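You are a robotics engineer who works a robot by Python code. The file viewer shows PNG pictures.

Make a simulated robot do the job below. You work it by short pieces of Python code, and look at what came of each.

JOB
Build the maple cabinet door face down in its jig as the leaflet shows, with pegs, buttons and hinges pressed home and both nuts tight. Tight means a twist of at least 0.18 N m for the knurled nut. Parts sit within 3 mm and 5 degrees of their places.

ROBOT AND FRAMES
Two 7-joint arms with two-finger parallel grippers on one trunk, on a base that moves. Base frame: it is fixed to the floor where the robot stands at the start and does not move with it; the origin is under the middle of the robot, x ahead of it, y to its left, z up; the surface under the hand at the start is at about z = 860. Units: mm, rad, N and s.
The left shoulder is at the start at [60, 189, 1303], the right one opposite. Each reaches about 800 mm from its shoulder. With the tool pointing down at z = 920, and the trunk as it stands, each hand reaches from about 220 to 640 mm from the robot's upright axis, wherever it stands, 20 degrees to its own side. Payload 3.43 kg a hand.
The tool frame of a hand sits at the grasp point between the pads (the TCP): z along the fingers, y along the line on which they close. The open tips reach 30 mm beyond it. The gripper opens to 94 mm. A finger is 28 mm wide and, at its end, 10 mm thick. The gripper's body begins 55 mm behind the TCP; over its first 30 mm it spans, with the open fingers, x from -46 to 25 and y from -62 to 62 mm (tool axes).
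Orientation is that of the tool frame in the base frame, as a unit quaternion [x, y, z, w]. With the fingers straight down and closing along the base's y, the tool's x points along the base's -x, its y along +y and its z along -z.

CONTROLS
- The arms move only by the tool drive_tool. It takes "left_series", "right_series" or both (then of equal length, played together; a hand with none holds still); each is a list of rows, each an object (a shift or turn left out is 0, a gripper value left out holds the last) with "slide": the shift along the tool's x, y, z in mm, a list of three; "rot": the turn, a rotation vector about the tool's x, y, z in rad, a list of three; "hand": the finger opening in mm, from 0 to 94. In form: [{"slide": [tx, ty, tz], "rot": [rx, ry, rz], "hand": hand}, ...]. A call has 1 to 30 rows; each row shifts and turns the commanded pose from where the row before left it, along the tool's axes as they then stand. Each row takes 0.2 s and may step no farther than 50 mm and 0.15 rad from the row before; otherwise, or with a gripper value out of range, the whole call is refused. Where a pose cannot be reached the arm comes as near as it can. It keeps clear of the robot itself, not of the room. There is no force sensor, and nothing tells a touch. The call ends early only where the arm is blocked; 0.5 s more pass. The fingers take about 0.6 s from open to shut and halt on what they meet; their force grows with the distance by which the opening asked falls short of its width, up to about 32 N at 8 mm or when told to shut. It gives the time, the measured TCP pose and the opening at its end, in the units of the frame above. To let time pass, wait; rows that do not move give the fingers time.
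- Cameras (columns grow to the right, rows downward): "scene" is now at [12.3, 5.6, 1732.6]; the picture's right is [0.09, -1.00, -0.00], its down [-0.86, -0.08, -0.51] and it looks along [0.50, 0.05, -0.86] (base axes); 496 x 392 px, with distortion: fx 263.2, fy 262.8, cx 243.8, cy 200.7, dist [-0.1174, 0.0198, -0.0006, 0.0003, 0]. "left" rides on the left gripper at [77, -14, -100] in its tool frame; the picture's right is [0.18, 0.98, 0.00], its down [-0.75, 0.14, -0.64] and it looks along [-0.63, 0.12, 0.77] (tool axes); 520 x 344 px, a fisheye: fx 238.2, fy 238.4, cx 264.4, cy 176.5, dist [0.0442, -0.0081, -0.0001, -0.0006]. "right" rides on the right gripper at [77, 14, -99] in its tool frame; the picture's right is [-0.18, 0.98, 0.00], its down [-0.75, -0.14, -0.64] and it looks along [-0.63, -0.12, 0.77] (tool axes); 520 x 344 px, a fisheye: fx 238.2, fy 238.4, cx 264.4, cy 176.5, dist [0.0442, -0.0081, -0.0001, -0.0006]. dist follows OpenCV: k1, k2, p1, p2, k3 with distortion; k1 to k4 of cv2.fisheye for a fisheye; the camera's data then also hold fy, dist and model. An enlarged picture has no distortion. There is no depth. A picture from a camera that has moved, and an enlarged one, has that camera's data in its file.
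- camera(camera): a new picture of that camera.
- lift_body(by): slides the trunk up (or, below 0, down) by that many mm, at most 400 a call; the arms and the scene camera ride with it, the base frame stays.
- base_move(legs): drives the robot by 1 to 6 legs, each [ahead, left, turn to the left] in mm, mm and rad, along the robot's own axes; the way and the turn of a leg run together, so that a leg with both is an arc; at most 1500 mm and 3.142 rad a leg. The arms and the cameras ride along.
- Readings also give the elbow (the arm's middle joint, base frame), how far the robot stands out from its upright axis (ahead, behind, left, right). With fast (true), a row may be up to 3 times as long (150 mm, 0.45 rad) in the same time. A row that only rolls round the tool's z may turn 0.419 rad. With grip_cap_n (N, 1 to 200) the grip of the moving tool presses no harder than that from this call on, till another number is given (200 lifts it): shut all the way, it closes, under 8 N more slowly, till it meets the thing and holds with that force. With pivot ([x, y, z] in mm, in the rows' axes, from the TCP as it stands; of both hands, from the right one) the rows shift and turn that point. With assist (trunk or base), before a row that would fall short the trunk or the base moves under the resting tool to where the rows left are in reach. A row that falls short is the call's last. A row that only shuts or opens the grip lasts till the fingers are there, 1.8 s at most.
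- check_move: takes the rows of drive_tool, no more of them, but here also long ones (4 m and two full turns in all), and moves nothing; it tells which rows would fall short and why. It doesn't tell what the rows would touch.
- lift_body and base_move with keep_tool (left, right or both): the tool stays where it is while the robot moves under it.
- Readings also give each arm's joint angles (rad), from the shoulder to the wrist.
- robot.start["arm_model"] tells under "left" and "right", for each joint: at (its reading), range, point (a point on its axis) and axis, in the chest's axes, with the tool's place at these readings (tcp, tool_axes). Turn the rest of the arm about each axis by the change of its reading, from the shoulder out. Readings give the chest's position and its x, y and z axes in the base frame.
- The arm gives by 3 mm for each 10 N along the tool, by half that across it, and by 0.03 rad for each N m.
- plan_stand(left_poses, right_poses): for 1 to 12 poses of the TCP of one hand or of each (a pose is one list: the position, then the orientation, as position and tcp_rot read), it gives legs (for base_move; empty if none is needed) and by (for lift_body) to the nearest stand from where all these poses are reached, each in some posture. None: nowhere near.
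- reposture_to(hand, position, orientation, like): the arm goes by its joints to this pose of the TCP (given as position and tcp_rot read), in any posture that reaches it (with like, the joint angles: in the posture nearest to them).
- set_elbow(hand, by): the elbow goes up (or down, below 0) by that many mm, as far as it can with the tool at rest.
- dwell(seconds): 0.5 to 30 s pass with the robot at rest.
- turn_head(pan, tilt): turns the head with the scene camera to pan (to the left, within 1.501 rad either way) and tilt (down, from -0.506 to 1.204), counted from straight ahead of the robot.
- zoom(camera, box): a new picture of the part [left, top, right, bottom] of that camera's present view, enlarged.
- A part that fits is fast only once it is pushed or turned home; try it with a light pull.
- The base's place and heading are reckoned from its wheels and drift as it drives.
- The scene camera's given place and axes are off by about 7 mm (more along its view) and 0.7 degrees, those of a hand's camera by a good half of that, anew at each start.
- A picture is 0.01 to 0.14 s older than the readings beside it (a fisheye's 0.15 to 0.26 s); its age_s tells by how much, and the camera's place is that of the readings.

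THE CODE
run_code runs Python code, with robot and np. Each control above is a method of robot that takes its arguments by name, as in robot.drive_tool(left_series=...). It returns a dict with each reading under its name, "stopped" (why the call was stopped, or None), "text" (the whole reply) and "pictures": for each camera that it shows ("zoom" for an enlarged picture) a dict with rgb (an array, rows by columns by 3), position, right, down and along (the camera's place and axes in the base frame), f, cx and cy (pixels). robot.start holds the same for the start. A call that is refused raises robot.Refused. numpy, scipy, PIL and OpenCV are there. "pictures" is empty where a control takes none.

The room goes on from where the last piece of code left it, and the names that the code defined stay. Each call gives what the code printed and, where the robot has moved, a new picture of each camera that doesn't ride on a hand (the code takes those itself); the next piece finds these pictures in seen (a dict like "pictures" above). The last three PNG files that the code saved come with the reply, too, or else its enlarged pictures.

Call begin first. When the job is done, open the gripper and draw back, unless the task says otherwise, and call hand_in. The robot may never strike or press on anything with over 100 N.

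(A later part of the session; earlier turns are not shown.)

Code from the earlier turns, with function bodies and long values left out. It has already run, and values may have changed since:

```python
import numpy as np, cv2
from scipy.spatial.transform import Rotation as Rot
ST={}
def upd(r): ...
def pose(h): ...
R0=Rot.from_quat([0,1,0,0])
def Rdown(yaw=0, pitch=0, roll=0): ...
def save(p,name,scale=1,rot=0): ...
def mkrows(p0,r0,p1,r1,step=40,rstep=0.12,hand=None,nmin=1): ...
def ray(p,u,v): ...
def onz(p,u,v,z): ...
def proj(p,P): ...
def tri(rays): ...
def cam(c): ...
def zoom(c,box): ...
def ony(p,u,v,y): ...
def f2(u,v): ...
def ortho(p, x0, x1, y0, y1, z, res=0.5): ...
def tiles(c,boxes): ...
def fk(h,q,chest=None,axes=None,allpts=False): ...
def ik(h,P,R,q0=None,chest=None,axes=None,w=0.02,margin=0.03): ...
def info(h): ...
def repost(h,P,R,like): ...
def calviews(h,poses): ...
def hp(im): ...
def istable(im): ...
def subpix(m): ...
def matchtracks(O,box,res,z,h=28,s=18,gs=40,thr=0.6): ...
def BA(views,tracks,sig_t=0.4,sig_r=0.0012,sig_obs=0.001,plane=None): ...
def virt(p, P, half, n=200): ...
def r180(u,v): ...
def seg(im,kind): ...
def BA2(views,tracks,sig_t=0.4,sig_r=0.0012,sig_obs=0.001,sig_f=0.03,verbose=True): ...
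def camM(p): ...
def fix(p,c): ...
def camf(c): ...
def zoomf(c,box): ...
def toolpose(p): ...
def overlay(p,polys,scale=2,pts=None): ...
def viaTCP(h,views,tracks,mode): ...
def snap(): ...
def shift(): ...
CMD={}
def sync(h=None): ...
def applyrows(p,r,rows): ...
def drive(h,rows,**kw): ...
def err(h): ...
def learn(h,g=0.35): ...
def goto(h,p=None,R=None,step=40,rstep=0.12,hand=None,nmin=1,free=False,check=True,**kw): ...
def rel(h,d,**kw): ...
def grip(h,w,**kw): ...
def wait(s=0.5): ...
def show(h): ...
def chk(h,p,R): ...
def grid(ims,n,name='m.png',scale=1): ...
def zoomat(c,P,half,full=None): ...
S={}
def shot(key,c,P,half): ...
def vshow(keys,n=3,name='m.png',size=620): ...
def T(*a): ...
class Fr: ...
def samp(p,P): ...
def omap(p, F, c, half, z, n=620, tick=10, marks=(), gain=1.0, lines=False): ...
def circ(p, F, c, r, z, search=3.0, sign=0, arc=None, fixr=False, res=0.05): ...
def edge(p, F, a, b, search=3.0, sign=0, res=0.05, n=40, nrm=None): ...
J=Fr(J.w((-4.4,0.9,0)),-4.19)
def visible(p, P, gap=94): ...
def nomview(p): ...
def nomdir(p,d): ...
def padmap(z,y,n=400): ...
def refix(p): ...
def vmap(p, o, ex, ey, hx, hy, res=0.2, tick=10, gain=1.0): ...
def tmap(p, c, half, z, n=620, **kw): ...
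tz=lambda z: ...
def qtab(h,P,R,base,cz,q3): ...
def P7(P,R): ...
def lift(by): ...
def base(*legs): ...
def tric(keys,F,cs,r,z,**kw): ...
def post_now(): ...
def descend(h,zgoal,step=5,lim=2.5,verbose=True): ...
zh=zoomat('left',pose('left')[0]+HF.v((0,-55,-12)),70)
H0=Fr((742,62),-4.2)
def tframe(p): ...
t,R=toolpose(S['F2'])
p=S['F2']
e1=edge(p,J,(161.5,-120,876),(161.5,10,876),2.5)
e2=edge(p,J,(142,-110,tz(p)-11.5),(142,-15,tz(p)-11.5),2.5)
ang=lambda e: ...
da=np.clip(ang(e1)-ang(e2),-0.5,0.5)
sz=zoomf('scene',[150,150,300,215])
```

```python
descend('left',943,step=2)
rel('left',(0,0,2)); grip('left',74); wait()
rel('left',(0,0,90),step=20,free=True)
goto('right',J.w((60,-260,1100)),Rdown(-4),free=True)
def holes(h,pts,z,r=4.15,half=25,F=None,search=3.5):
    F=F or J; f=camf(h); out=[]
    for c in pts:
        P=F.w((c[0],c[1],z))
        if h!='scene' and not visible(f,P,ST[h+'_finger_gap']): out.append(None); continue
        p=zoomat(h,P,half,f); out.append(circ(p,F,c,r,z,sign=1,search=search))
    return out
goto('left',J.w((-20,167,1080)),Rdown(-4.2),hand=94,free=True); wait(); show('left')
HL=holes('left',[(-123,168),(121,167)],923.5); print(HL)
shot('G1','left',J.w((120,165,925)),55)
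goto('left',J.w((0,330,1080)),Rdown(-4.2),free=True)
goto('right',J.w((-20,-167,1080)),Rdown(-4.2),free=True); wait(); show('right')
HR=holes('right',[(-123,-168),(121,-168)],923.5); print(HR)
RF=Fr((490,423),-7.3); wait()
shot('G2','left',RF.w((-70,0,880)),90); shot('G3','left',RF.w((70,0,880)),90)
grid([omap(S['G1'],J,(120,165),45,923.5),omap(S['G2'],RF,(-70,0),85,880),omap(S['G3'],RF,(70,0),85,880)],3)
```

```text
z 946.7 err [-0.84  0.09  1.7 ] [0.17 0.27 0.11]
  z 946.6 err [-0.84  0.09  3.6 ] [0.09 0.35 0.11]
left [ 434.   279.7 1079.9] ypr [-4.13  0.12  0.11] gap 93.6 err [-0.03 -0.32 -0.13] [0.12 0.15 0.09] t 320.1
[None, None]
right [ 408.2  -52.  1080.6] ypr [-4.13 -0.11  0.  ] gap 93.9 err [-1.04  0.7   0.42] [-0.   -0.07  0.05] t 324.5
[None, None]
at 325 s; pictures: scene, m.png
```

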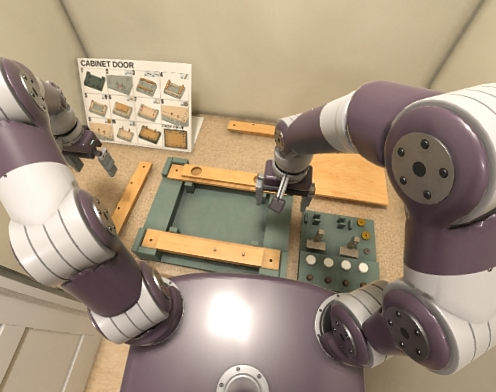

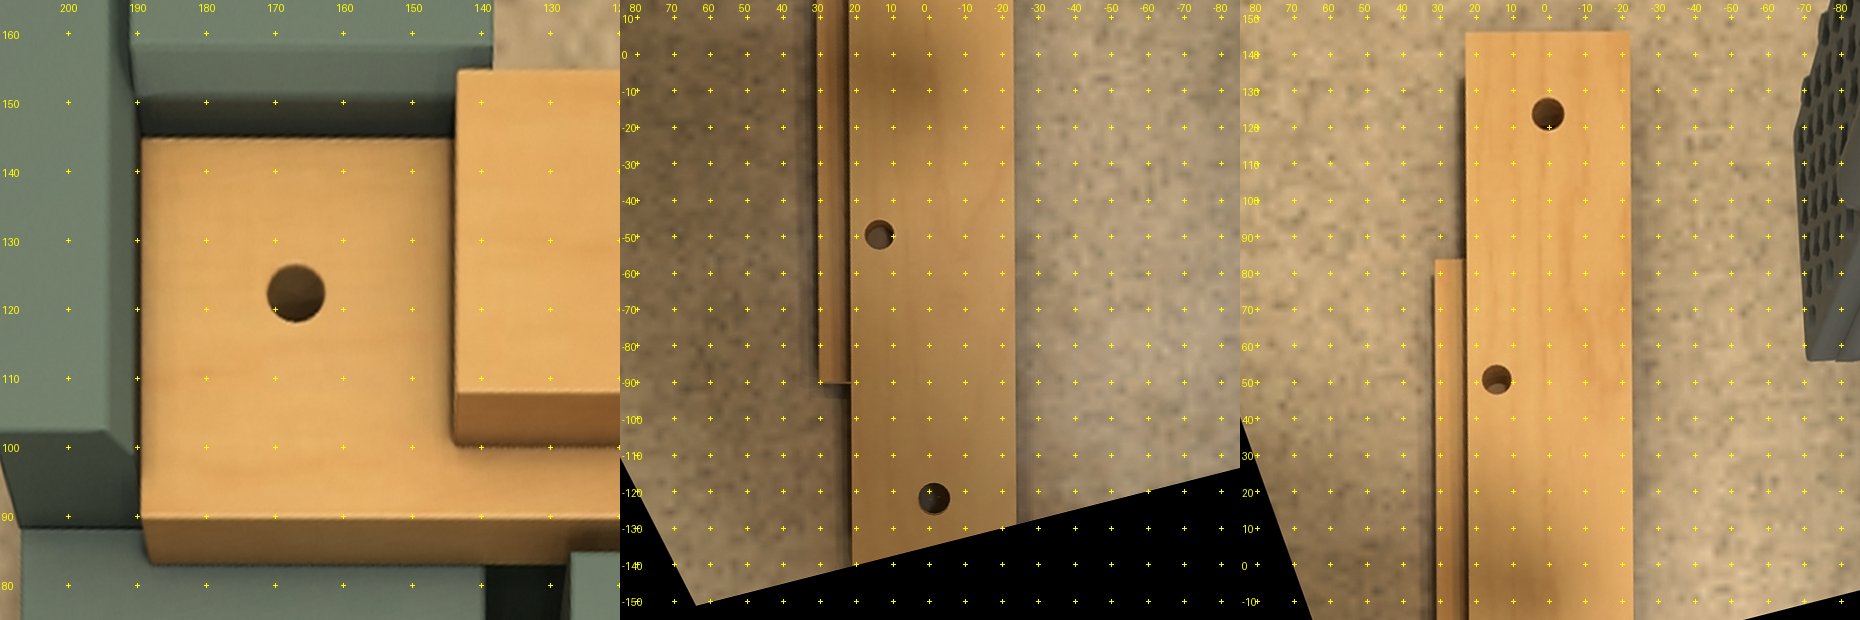

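```python
a=circ(S['G2'],RF,(-122,-1.3),4.3,880,sign=1); b=circ(S['G3'],RF,(123.6,0.3),4.3,880,sign=1); print(a,b,np.linalg.norm(a[:2]-b[:2]))
print(circ(S['G2'],RF,(-49.5,13.7),4,880,sign=1),circ(S['G3'],RF,(50.7,14.5),4,880,sign=1))
RF=Fr(RF.w(np.r_[(a[:2]+b[:2])/2,0]),RF.yaw+np.degrees(np.arctan2(b[1]-a[1],b[0]-a[0]))); print(RF)
goto('right',J.w((0,-125,1060)),Rdown(85.8),free=True); wait()
HR=holes('right',[(-123,-168),(121,-168)],923.5); print(HR)
goto('right',J.w((-50,-330,1080)),Rdown(0),free=True)
goto('left',J.w((0,125,1060)),Rdown(-94.2),free=True); wait()
HL=holes('left',[(-123,168),(121,167)],923.5); print(HL)
for H in (HR,HL):
    if H[0] is not None and H[1] is not None: print(np.linalg.norm(H[0][:2]-H[1][:2]))
```

```text
[-121.67   -1.12    4.31    0.06    0.92] [123.72   0.52   4.44   0.     1.  ] 245.39762644068946
[-49.37  13.85   4.06   0.     1.  ] [50.88 14.6   4.06  0.    1.  ]
Fr([490.98 422.57],-6.917)
[array([-123.16, -166.78,    4.22,    0.  ,    1.  ]), array([ 121.71, -167.07,    4.19,    0.01,    1.  ])]
[array([-123.11,  167.6 ,    4.22,    0.  ,    1.  ]), array([122.53, 166.77,   4.21,   0.  ,   1.  ])]
244.8717726617057
245.63743069976746
at 336 s; pictures: scene, 813_zoom.png, 820_zoom.png, 821_zoom.png
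```

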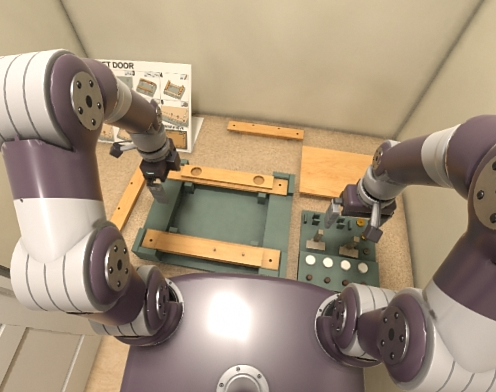

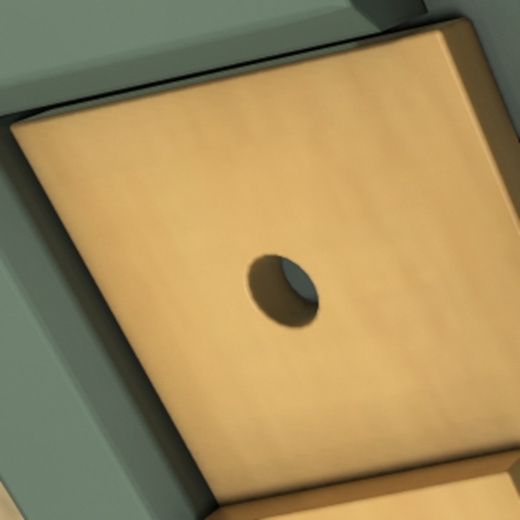

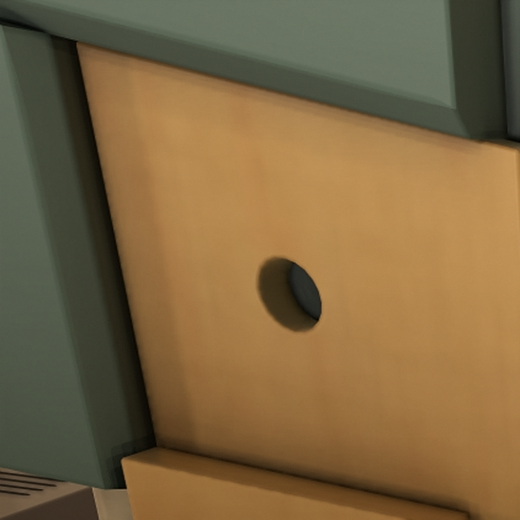

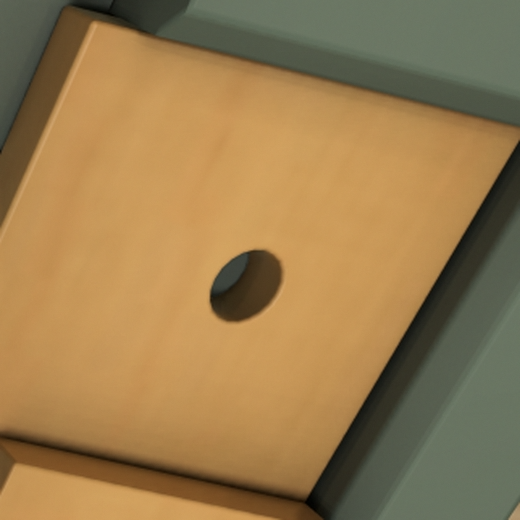

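```python
goto('left',RF.w((-24,5,1000)),Rdown(RF.yaw),hand=72,free=True)
goto('left',RF.w((-24,5,925)),free=True,step=20); wait(); show('left'); info('left')
z=zoomat('left',RF.w((-85,0,880)),65); F=tframe(z)
a=circ(z,F,(-98.7,-5),4.3,880,sign=1); b=circ(z,F,(-26,9.3),4.05,880,sign=1); e=edge(z,F,(-100,-27.5,880),(-25,-27.5,880),2.5); print(a,b,e)
grid([tmap(z,(-60,0),60,880)],1)
```

```text
left [468.9 428.1 923.1] ypr [-6.88 -0.01 -0.23] gap 71.5 err [ 0.99 -2.   -1.38] [-0.1   0.01  0.02] t 341.7
   q [0.618, 0.586, 0.56, 1.489, 0.005, 0.506, -0.747] elbow [338.9, 333.9, 1350.6] chest [77.8, 3.1, 1183.6] out [449.0, 250.0, 479.0, 279.0]
[-101.47   -4.1     3.79    0.14    0.83] [-26.98  10.41   2.89   0.25   0.46] (array([-100.  ,  -26.07,  880.  ]), array([-25.  , -25.99, 880.  ]), 0.01, 1.0)
at 342 s; pictures: scene, m.png
```

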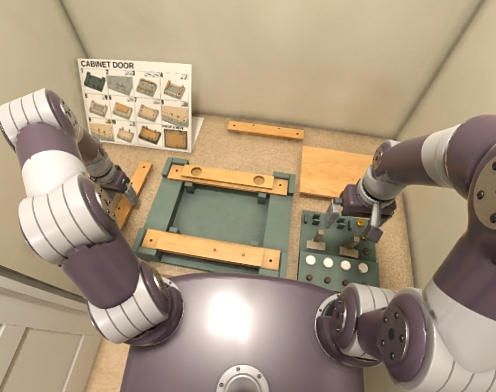

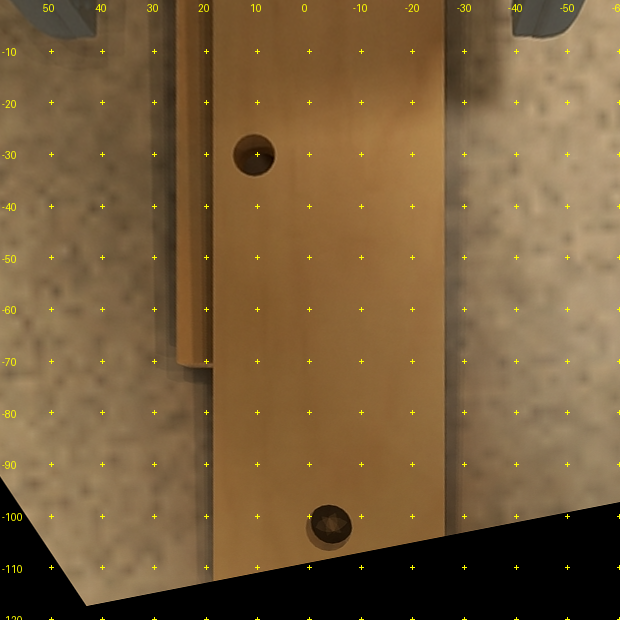

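```python
rel('left',RF.v((-6,1.2,892-CMD['left'][0][2])),step=12); wait(); show('left')
grip('left',0); wait(); show('left')
zg=zoomat('left',RF.w((-85,0,880)),65)
rel('left',(0,0,20),step=7); rel('left',(0,0,95),step=25); wait(); show('left')
zh=zoomat('left',pose('left')[0]+RF.v((-55,0,-12)),65)
grid([tmap(zg,(-60,0),60,tz(zg)-11.5),tmap(zh,(-60,0),60,tz(zh)-11.5)],2)
```

```text
left [464.1 431.  890.5] ypr [-6.88 -0.01 -0.23] gap 71.5 err [ 2.   -1.02 -1.5 ] [-0.1   0.01  0.02] t 343.1
left [464.1 430.9 890.5] ypr [-7.   -0.01 -0.23] gap 54.4 err [ 2.   -1.12 -1.5 ] [-0.1   0.01 -0.1 ] t 344.7
left [ 461.9  431.3 1007.2] ypr [-6.88  0.22 -0.24] gap 54.4 err [-0.2  -0.72  0.2 ] [-0.08  0.23  0.02] t 347.5
at 347 s; pictures: scene, m.png
```

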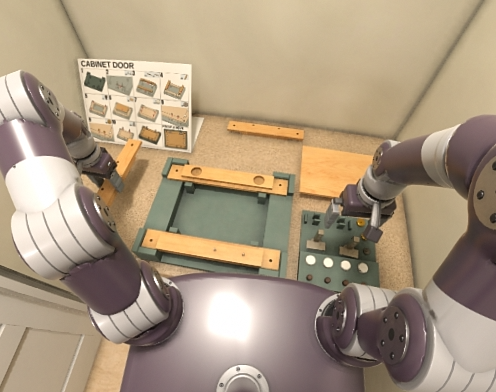

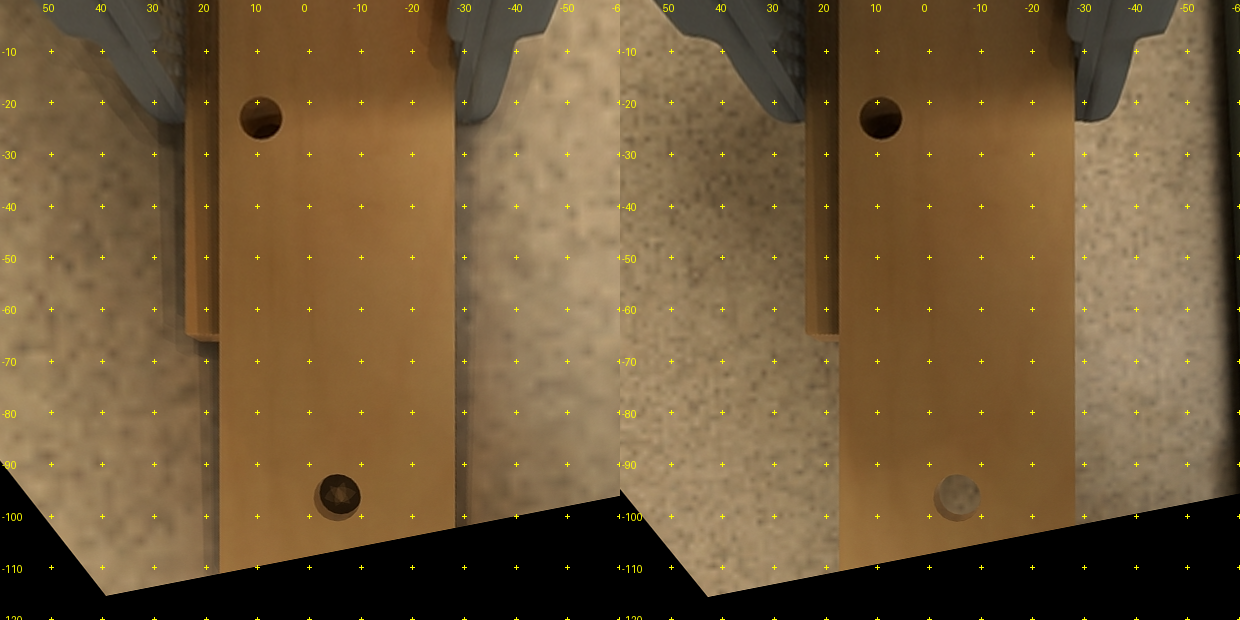

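```python
goto('left',J.w((-26.9,-161.3,1007)),Rdown(-4.25),step=30,free=True)
goto('left',J.w((-26.9,-161.3,960)),step=15); wait(); show('left'); info('left')
def railview(h='left',dz=10.1):
    t,_=pose(h); z=zoomat(h,t+J.v((-85,0,-20)),45); return z
z=railview()
goto('right',J.w((120,-330,1060)),Rdown(0),free=True)
goto('right',J.w((175,-215,1050)),Rdown(20),free=True); wait(); show('right'); info('right')
shot('G4','right',J.w((115,-167,935)),55)
grid([tmap(z,(-85,0),40,tz(z)-10.1),tmap(z,(-85,0),40,923.5),omap(S['G4'],J,(115,-167),45,tz(z)-10.1)],3)
```

```text
left [403.6 -48.2 959.2] ypr [-4.24  0.24  0.22] gap 54.4 err [ 0.26 -1.32 -0.8 ] [0.15 0.14 0.01] t 353.8
   q [-0.733, 0.365, 0.611, 1.71, -0.002, 0.459, 0.658] elbow [292.7, 50.7, 1393.0] chest [78.2, 0.2, 1183.8] out [381.0, 250.0, 280.0, 281.0]
right [ 598.8 -116.4 1049.3] ypr [19.92  0.04 -0.23] gap 93.9 err [-1.18 -0.79 -0.56] [-0.1  -0.06 -0.05] t 357.6
   q [-0.152, 0.569, 0.298, 1.346, -0.005, 0.927, -0.188] elbow [364.0, -150.7, 1387.2] chest [79.0, 0.9, 1180.7] out [572.0, 250.0, 281.0, 264.0]
at 358 s; pictures: scene, m.png
```

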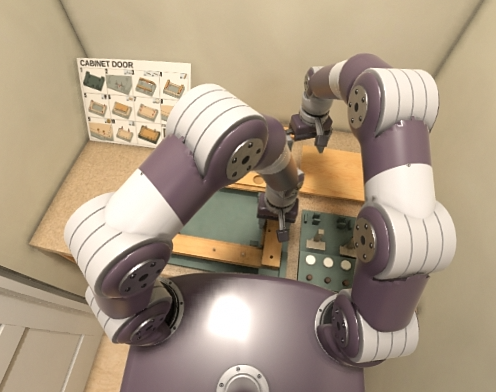

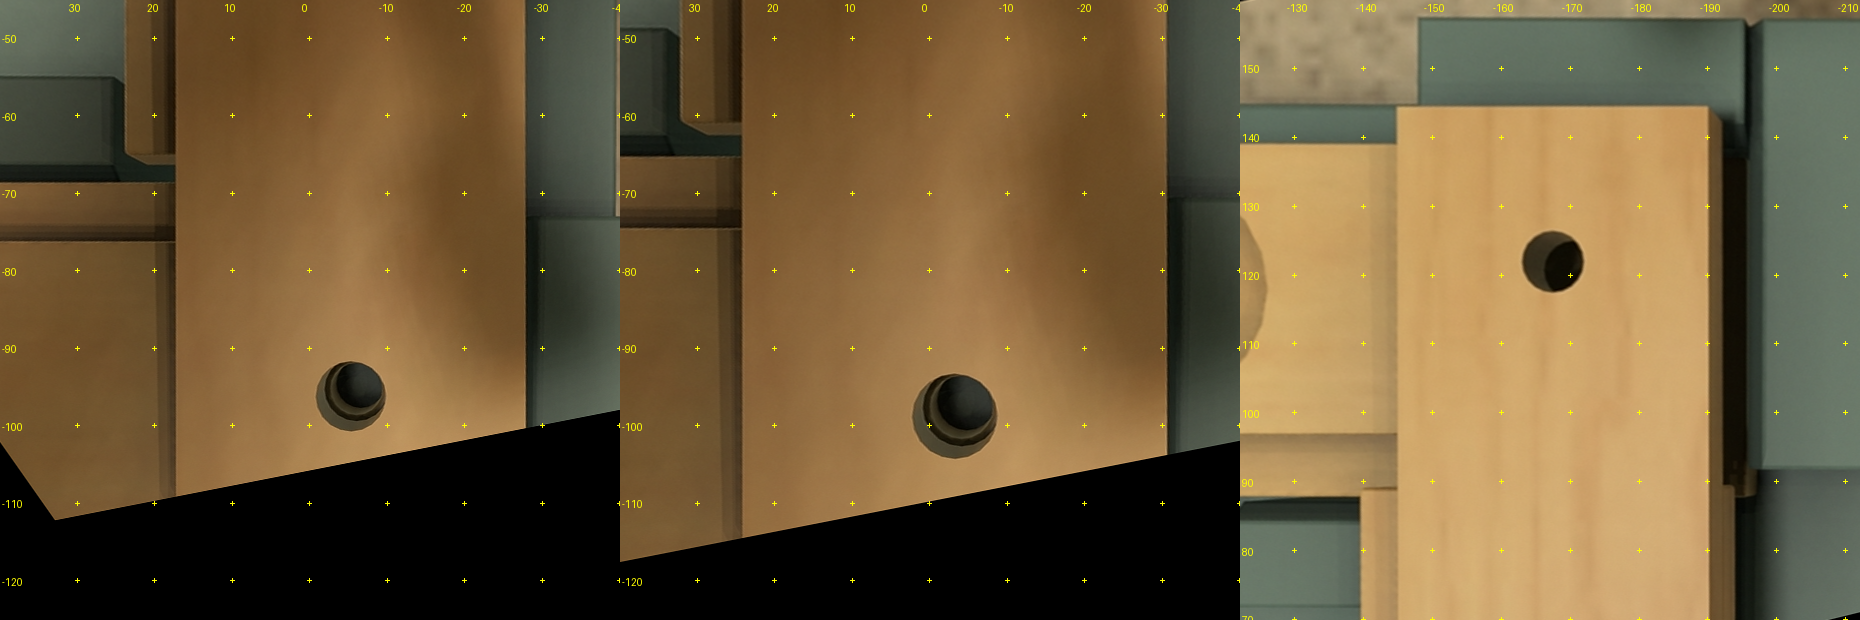

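```python
p=S['G4']
print(edge(p,J,(144,-140,933.5),(144,-122,933.5),3),edge(p,J,(100,-211,932.5),(155,-211,932.5),3),circ(p,J,(122,-167.5),4.4,tz(z)-10.1,sign=1))
rel('left',J.v((-1.3,0.5,-3))); wait(); show('left')
z=railview(); F=tframe(z); print(edge(z,F,(-64,27,923.5),(-64,40,923.5),2.5))
ok=descend('left',945,step=3); print(ok)
z2=railview(); shot('G4','right',J.w((115,-167,935)),55)
grid([tmap(z,(-85,0),40,923.5),tmap(z2,(-85,0),40,tz(z2)-10.1),omap(S['G4'],J,(115,-167),45,933.5)],3)
```

```text
(array([ 142.09, -140.  ,  933.5 ]), array([ 142.13, -122.  ,  933.5 ]), 0.01, 0.95) (array([ 100.  , -211.36,  932.5 ]), array([ 155.  , -211.52,  932.5 ]), 0.01, 0.95) [ 122.01 -167.41    4.43    0.      1.  ]
left [403.6 -48.3 955.9] ypr [-4.24  0.24  0.22] gap 54.4 err [ 1.52 -2.01 -1.1 ] [0.15 0.14 0.01] t 358.6
(array([-64.72,  27.  , 923.5 ]), array([-64.76,  40.  , 923.5 ]), 0.01, 0.9)
  z 953.1 err [ 0.82  0.49 -0.9 ] [-0.21 -0.3   0.  ]
  z 952.3 err [ 0.22 -1.01  1.3 ] [ 0.01 -0.54  0.12]
  z 949.3 err [ 1.42 -1.51  1.3 ] [ 0.12 -0.66  0.23]
  note: off by [ 1.42 -1.51  4.3 ] [ 0.12 -0.66  0.23]
  z 949.3 err [ 1.42 -1.51  4.3 ] [ 0.12 -0.66  0.23]
False
at 363 s; pictures: scene, m.png
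```

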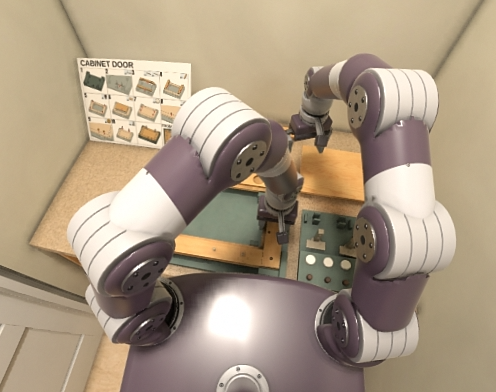

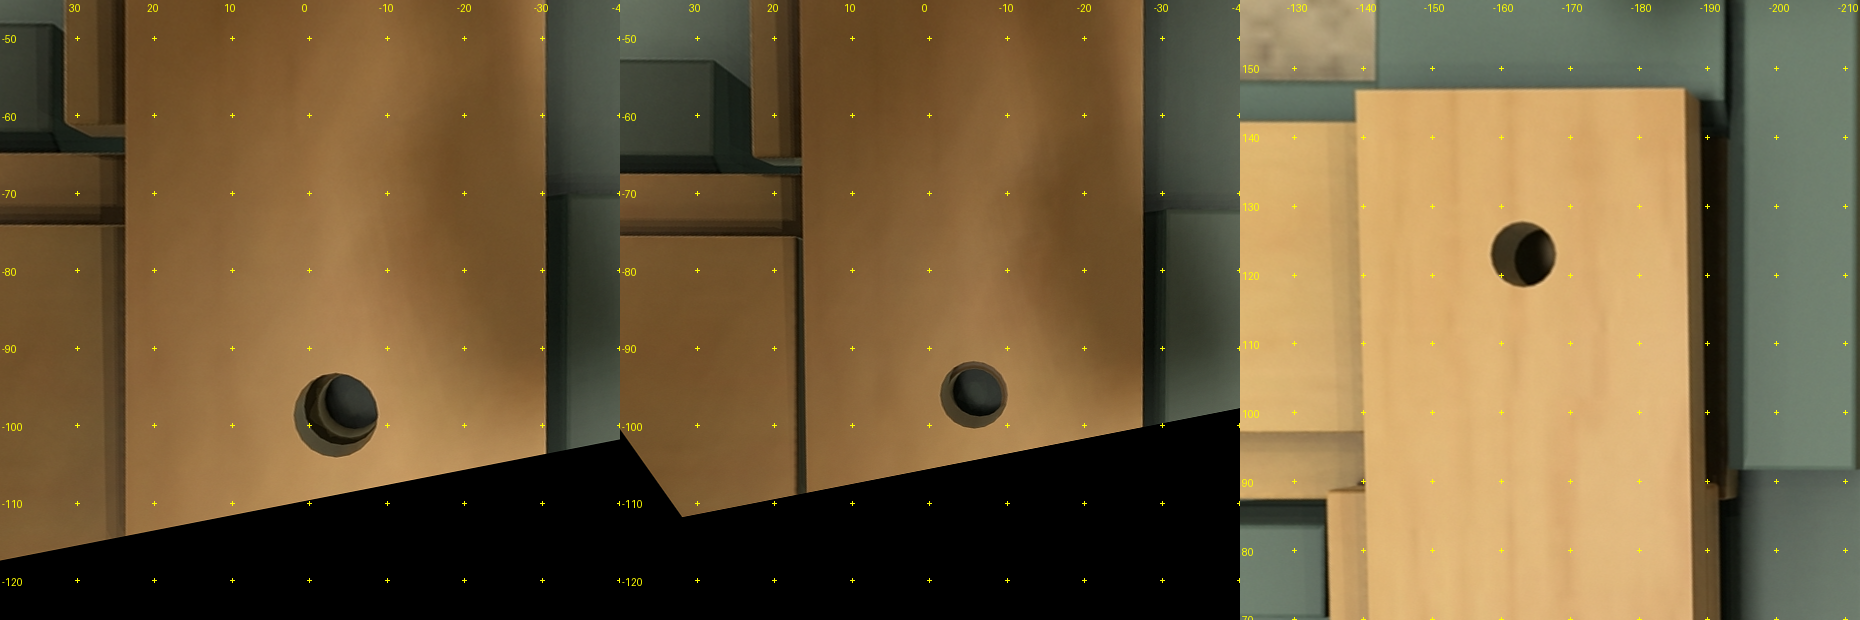

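```python
rel('left',J.v((0,0,3.5))); rel('left',J.v((-2.2,0,0)),nmin=2); wait(); show('left')
ok=descend('left',943,step=2,lim=3); print(ok)
z2=railview(); shot('G4','right',J.w((115,-167,935)),55)
grid([tmap(z2,(-85,0),40,933.5),omap(S['G4'],J,(115,-167),45,933.5)],2)
```

```text
left [401.1 -46.9 948.7] ypr [-4.13 -0.23  0.01] gap 54.5 err [ 1.21 -0.77  0.2 ] [-0.09 -0.31  0.12] t 365.0
  z 948.7 err [ 1.21 -0.87  2.2 ] [ 0.14 -0.31  0.12]
  note: off by [ 1.21 -0.87  4.1 ] [ 0.14 -0.2   0.12]
  z 948.6 err [ 1.21 -0.87  4.1 ] [ 0.14 -0.2   0.12]
False
at 367 s; pictures: scene, m.png
```

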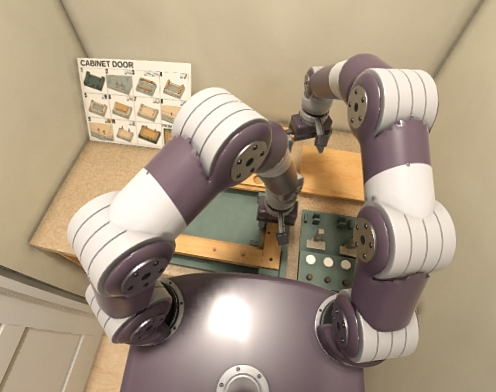

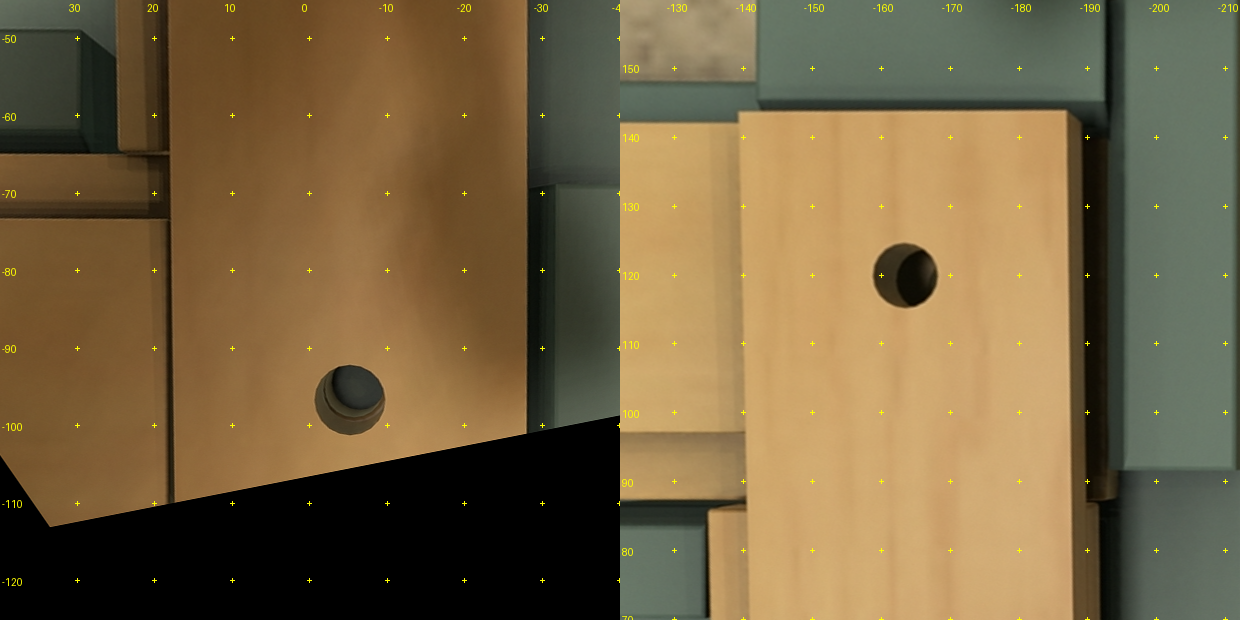

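```python
def turn(h,axis,deg,pivot,**kw):
    p,r=CMD[h]; dR=Rot.from_rotvec(np.radians(deg)*np.array(axis,float)/np.linalg.norm(axis)); pivot=np.array(pivot,float)
    return goto(h,pivot+dR.apply(p-pivot),dR*r,**kw)
rel('left',J.v((0.8,0,5.5))); wait(); show('left')
piv=CMD['left'][0]+J.v((-110,-5,-25))
turn('left',(0,0,1),-0.5,piv); wait(); show('left')
def farend():
    shot('G4','right',J.w((115,-167,935)),55); p=S['G4']
    c=circ(p,J,(120,-165),4.5,935,sign=1,search=3); o=J.l(p['position']); zt=o[2]-(o[2]-935)*4.43/c[2]
    print('far hole',o[:2]+(c[:2]-o[:2])*4.43/c[2],'top z',round(zt,1),c[3:])
farend()
turn('left',J.v((0,1,0)),1.3,piv,nmin=2); wait(); show('left'); farend()
z2=railview()
grid([tmap(z2,(-85,0),40,933.5),omap(S['G4'],J,(115,-167),45,933.5)],2)
```

```text
left [401.2 -46.7 949.4] ypr [-4.13 -0.11  0.12] gap 54.5 err [ 0.52 -0.51 -0.6 ] [ 0.03 -0.2   0.12] t 368.1
left [399.6 -48.8 949.1] ypr [-4.59  0.    0.11] gap 54.5 err [-1.05 -1.65 -0.9 ] [ 0.03 -0.08  0.16] t 368.9
far hole [ 118.76 -169.47] top z 944.9 [0. 1.]
left [402.4 -47.6 947.3] ypr [-4.7   1.26  0.06] gap 54.5 err [ 1.21 -0.41 -0.2 ] [-0.01 -0.12  0.05] t 370.4
far hole [ 121.61 -162.14] top z 923.0 [0.23 0.47]
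at 370 s; pictures: scene, m.png
```

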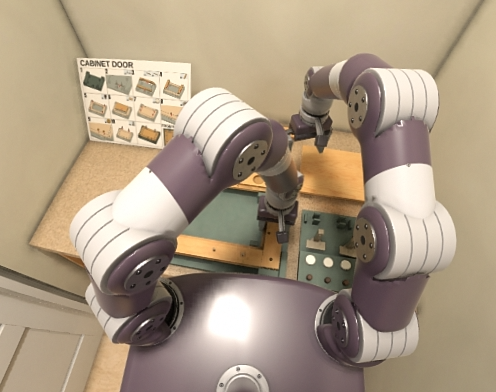

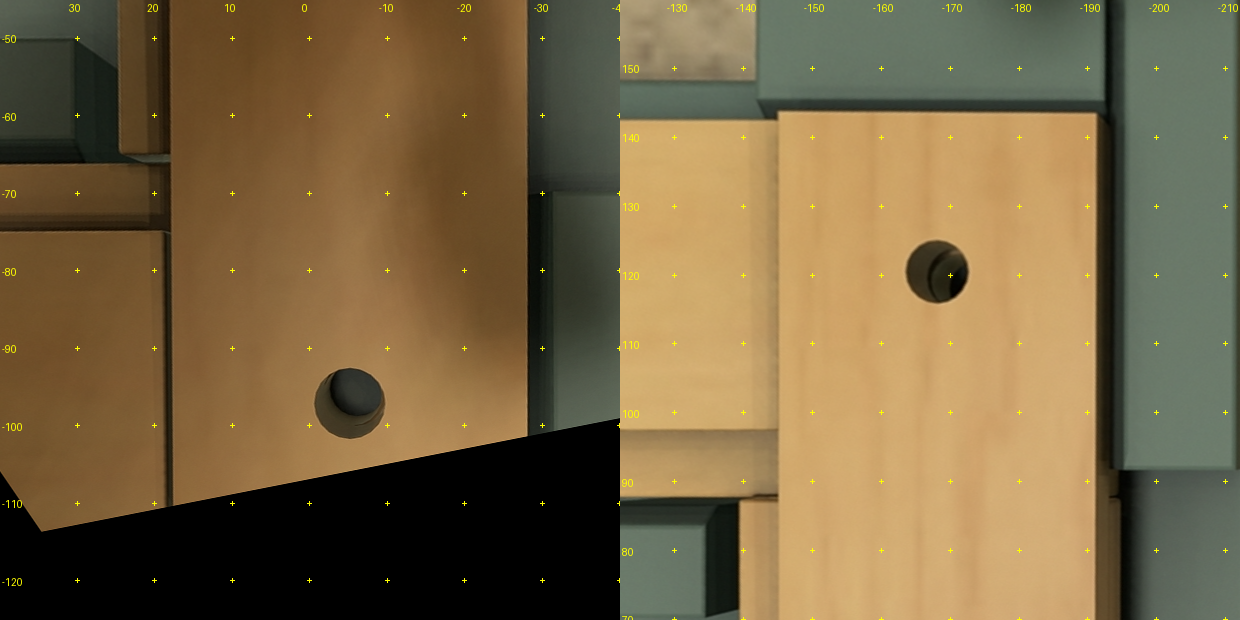

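```python
turn('left',J.v((0,1,0)),1.1,piv,nmin=2); turn('left',(0,0,1),0.2,piv); wait(); show('left')
rel('left',(0,0,-3)); wait(); show('left')
z2=railview(); shot('G4','right',J.w((115,-167,935)),55)
grid([tmap(z2,(-85,0),40,933.5),omap(S['G4'],J,(115,-167),45,933.5)],2)
```

```text
left [403.1 -48.2 945.1] ypr [-4.59  2.29  0.02] gap 54.5 err [ 1.48 -1.37 -0.27] [-0.05 -0.19 -0.04] t 371.8
left [402.4 -47.  944.1] ypr [-4.59  2.16 -0.43] gap 54.5 err [ 0.78 -0.17  1.73] [-0.51 -0.28 -0.03] t 372.8
at 373 s; pictures: scene, m.png
```

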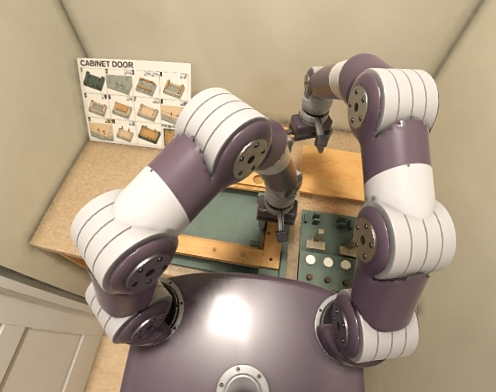

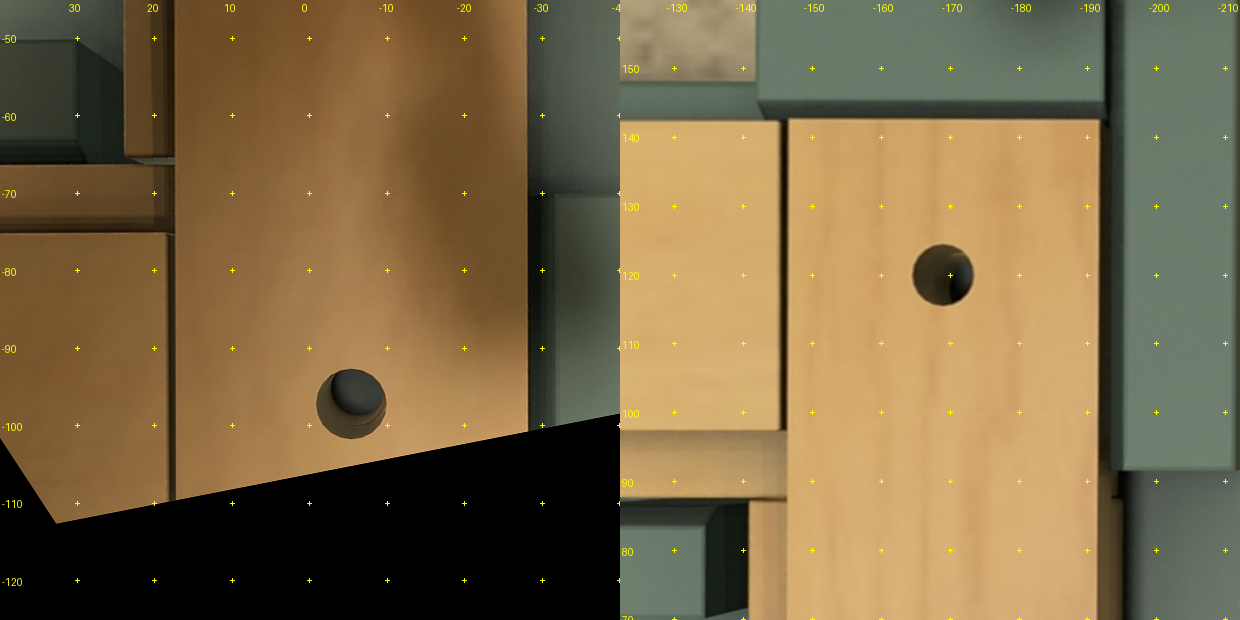

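```python
rel('left',(0,0,1.8)); grip('left',72); wait()
rel('left',(0,0,40),step=15); shot('G5','right',J.w((115,-167,935)),55); z2=railview()
goto('left',[400,-30,1060],Rdown(0),free=True)
goto('right',[420,-220,1070],Rdown(0),free=True)
goto('left',[400,150,1060],Rdown(0),free=True)
lift(85); base((200,-60,0)); show('left'); info('left'); show('right')
goto('left',[740,10,1040],Rdown(-4),hand=94,free=True); wait(); show('left'); info('left')
R2=Fr((830,-10),-4.5)
shot('HA','left',R2.w((0,110,880)),60); shot('HB','left',R2.w((0,-110,880)),60); shot('HC','left',R2.w((20,0,880)),70)
grid([omap(S['G5'],J,(115,-167),45,933.5,460),omap(S['HA'],R2,(10,110),55,880,460),omap(S['HC'],R2,(20,0),65,880,460),omap(S['HB'],R2,(10,-110),55,880,460)],4)
```

```text
chest [78.2, 1.0, 1265.1] None
base [273.5, -58.1, 0.001] None
left [ 599.3   91.9 1142.4] ypr [-0.34  0.    0.11] gap 72.4 err [0. 0. 0.] [0. 0. 0.] t 384.6
   q [-0.154, -0.105, 0.559, 2.079, -0.002, 0.606, 0.15] elbow [416.5, 118.8, 1551.9] chest [275.4, -57.8, 1265.0] out [391.0, 250.0, 263.0, 287.0]
right [ 619.  -281.5 1155.4] ypr [-0.23  0.12  0.23] gap 93.9 err [0. 0. 0.] [0. 0. 0.] t 384.6
  note: off by [-1.8 -3.2  1.8] [0.23 0.11 0.33]
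left [ 740.9    7.3 1042.3] ypr [-3.67  0.12  0.23] gap 94.0 err [ 1.53 -1.58  1.67] [0.15 0.07 0.21] t 386.6
   q [-0.302, 0.546, 0.515, 1.464, -0.005, 0.616, 0.241] elbow [563.1, 61.3, 1446.2] chest [275.5, -58.3, 1264.7] out [516.0, 250.0, 270.0, 287.0]
at 387 s; pictures: scene, m.png
```

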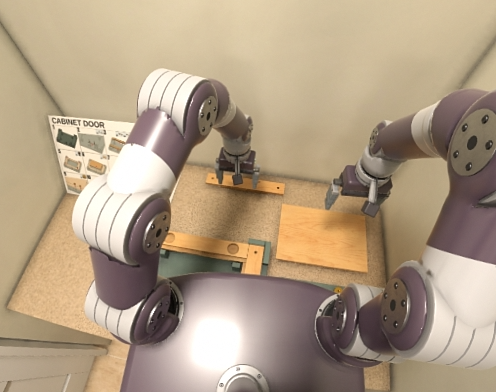

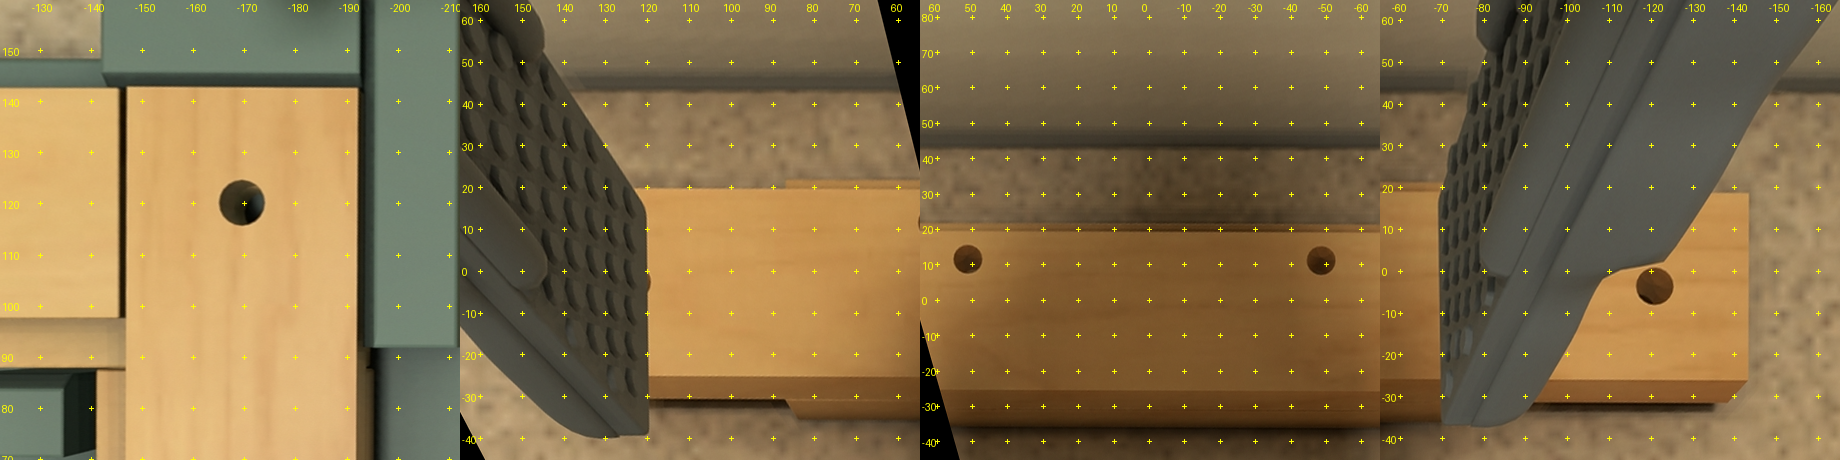

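```python
a=circ(S['HC'],R2,(11.6,51.2),4.05,880,sign=1); b=circ(S['HC'],R2,(11.2,-48.5),4.05,880,sign=1); print(a,b)
R2=Fr(R2.w(((a[0]+b[0])/2-14.3,(a[1]+b[1])/2,0)),-4.7); print(R2)
goto('left',[760,-10,1030],Rdown(R2.yaw+90),free=True)
goto('left',R2.w((-25,-27,990)),free=True,step=20); wait(); show('left'); info('left')
shot('HD','left',R2.w((20,-70,870)),70); p=S['HD']; t,R=toolpose(p); print(R2.l(t))
print(edge(p,R2,(62,-110,860),(62,-30,860),5,sign=1),edge(p,R2,(32.5,-85,870),(32.5,-30,870),3,sign=1),circ(p,R2,(14.3,-50),4.05,880,sign=1))
grid([omap(p,R2,(25,-70),60,860),cv2.resize(np.rot90(camf('left')['rgb'],2),None,fx=1.8,fy=1.8)],2)
```

```text
[11.73 51.47  4.04  0.    1.  ] [ 11.35 -48.38   4.04   0.     1.  ]
Fr([827.37  -8.24],-4.700)
left [801.4 -31.9 990.2] ypr [85.22  0.16 -0.17] gap 94.0 err [0.82 0.78 0.06] [-0.07 -0.03 -0.03] t 391.6
   q [-0.337, 0.899, 0.394, 1.117, 0.002, 0.726, 1.822] elbow [607.6, 39.4, 1375.3] chest [275.8, -58.4, 1264.7] out [590.0, 250.0, 272.0, 287.0]
[-24.53 -24.85 990.04]
(array([  64.01, -110.  ,  860.  ]), array([ 63.48, -30.  , 860.  ]), 0.06, 0.95) (array([ 33.43, -85.  , 870.  ]), array([ 33.55, -30.  , 870.  ]), 0.02, 1.0) [ 15.62 -49.65   4.05   0.     1.  ]
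at 392 s; pictures: scene, m.png
```

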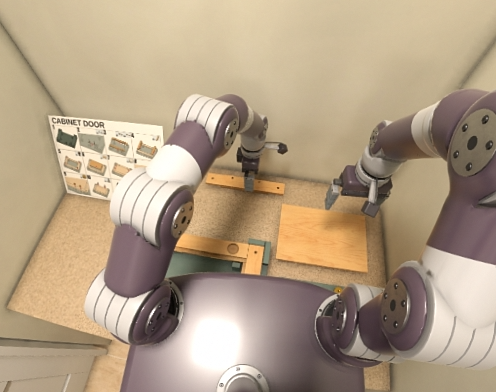

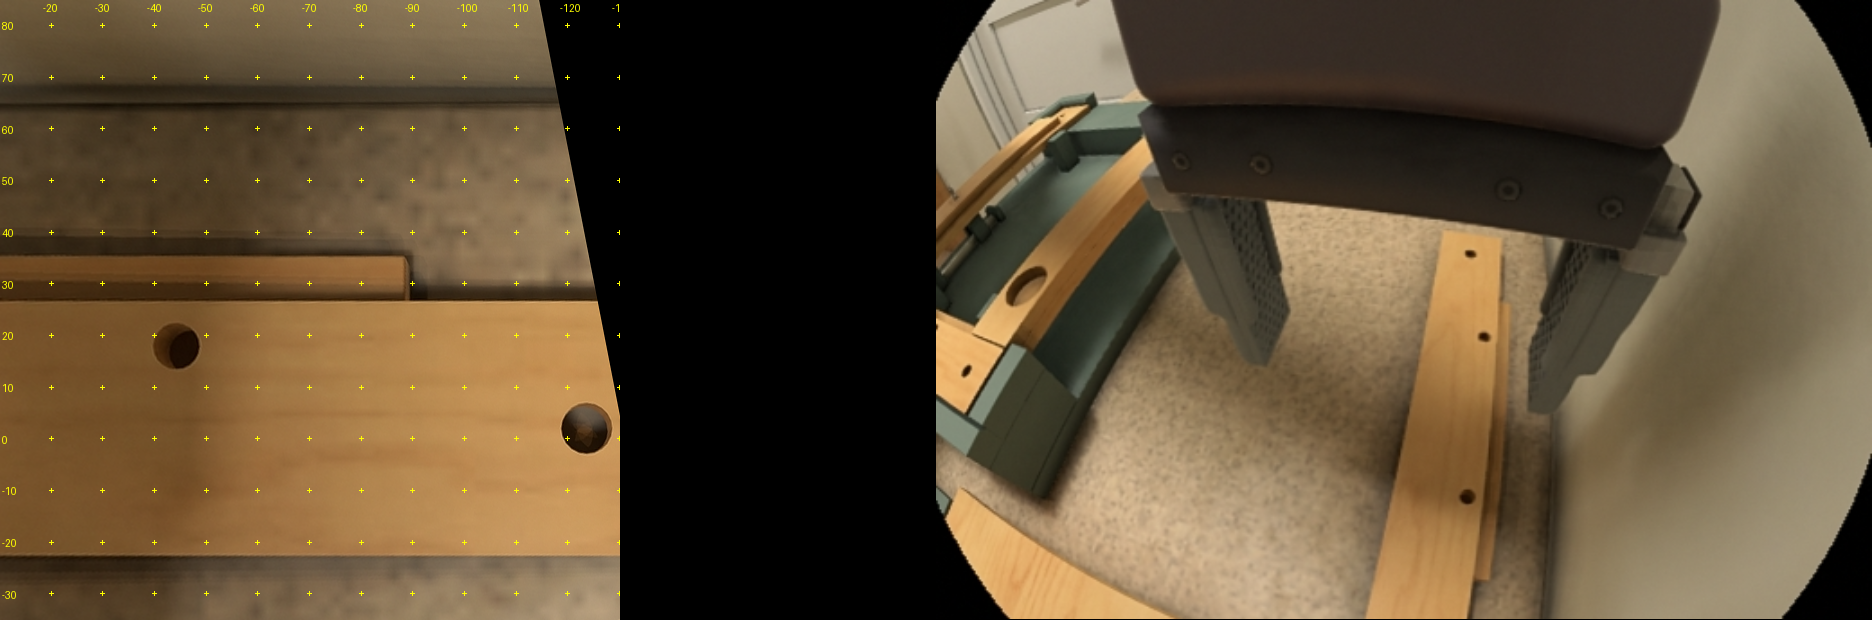

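```python
goto('left',R2.w((-8.5,-27,935)),hand=90,step=12); wait(); show('left'); info('left')
z=zoomat('left',R2.w((15,-70,875)),60); F=tframe(z); print('lip in tool',edge(z,F,(-55,-42,870),(-10,-42,870),3.5,sign=-1),edge(z,F,(-55,-42,870),(-10,-42,870),3.5,sign=1),ST['left_finger_gap'])
grid([tmap(z,(-50,-15),55,870)],1)
```

```text
left [817.1 -33.6 936.2] ypr [85.38  0.16 -0.01] gap 90.0 err [0.41 0.86 1.2 ] [-0.06  0.13  0.13] t 393.6
   q [-0.33, 1.096, 0.356, 0.965, 0.002, 0.721, 1.815] elbow [623.5, 33.2, 1323.2] chest [275.9, -58.4, 1264.7] out [604.0, 250.0, 271.0, 287.0]
lip in tool (array([-55.  , -44.34, 870.  ]), array([-10.  , -43.02, 870.  ]), 0.2, 0.72) (array([-55.  , -42.79, 870.  ]), array([-10. , -42.8, 870. ]), 0.01, 1.0) 90.0
at 394 s; pictures: scene, m.png
```

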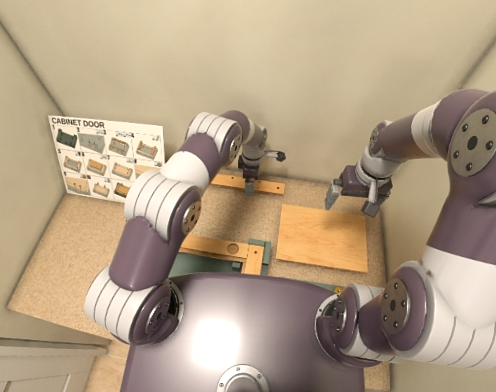

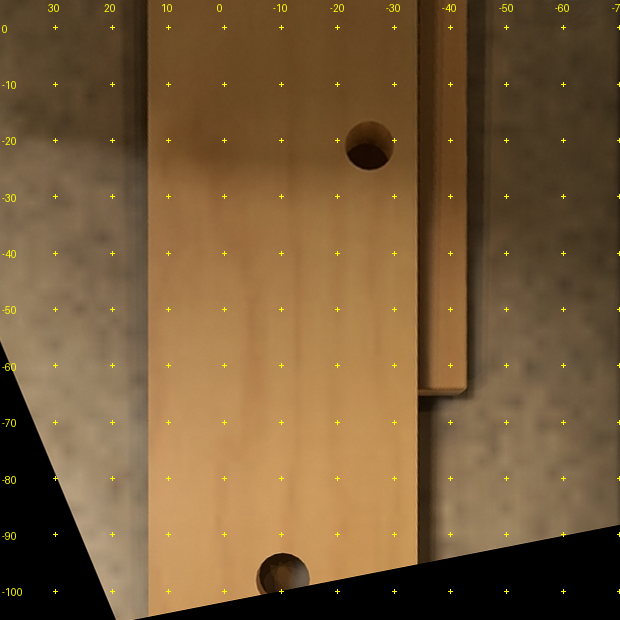

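```python
rel('left',R2.v((1.5,-1,0))); print(descend('left',892,step=11,lim=3.5))
drive('left',[{'hand':g} for g in (86,82,78,74,70,66,62,58)]); wait(); show('left')
grip('left',0); wait(); show('left')
zg=zoomat('left',pose('left')[0]+R2.v((0,-55,-12)),65)
rel('left',R2.v((-6,0,10)),step=6); rel('left',R2.v((-50,0,100)),step=20); wait(); show('left')
zh=zoomat('left',pose('left')[0]+R2.v((0,-55,-12)),65)
grid([tmap(zg,(-60,0),60,tz(zg)-11.5),tmap(zh,(-60,0),60,tz(zh)-11.5)],2)
```

```text
z 924.9 err [1.4  0.67 0.9 ] [-0.06  0.13  0.13]
  z 913.6 err [ 1.4  -0.53  0.6 ] [-0.06  0.13  0.13]
  z 903.0 err [-0.1  -0.13  1.  ] [-0.06  0.13  0.13]
  z 893.0 err [ 1.7  -0.43  1.  ] [-0.06  0.13  0.13]
True
left [817.2 -34.9 892.7] ypr [85.22  0.07 -0.25] gap 57.7 err [-0.9   0.67  0.7 ] [ 0.01 -0.11 -0.03] t 402.0
left [817.2 -35.4 892.8] ypr [85.22  0.16 -0.17] gap 54.5 err [-0.9   0.17  0.8 ] [-0.07 -0.03 -0.03] t 403.4
left [ 762.1  -32.4 1004.1] ypr [85.22  0.16 -0.17] gap 54.5 err [-0.19 -1.41  2.1 ] [-0.07 -0.03 -0.03] t 406.4
at 406 s; pictures: scene, m.png
```

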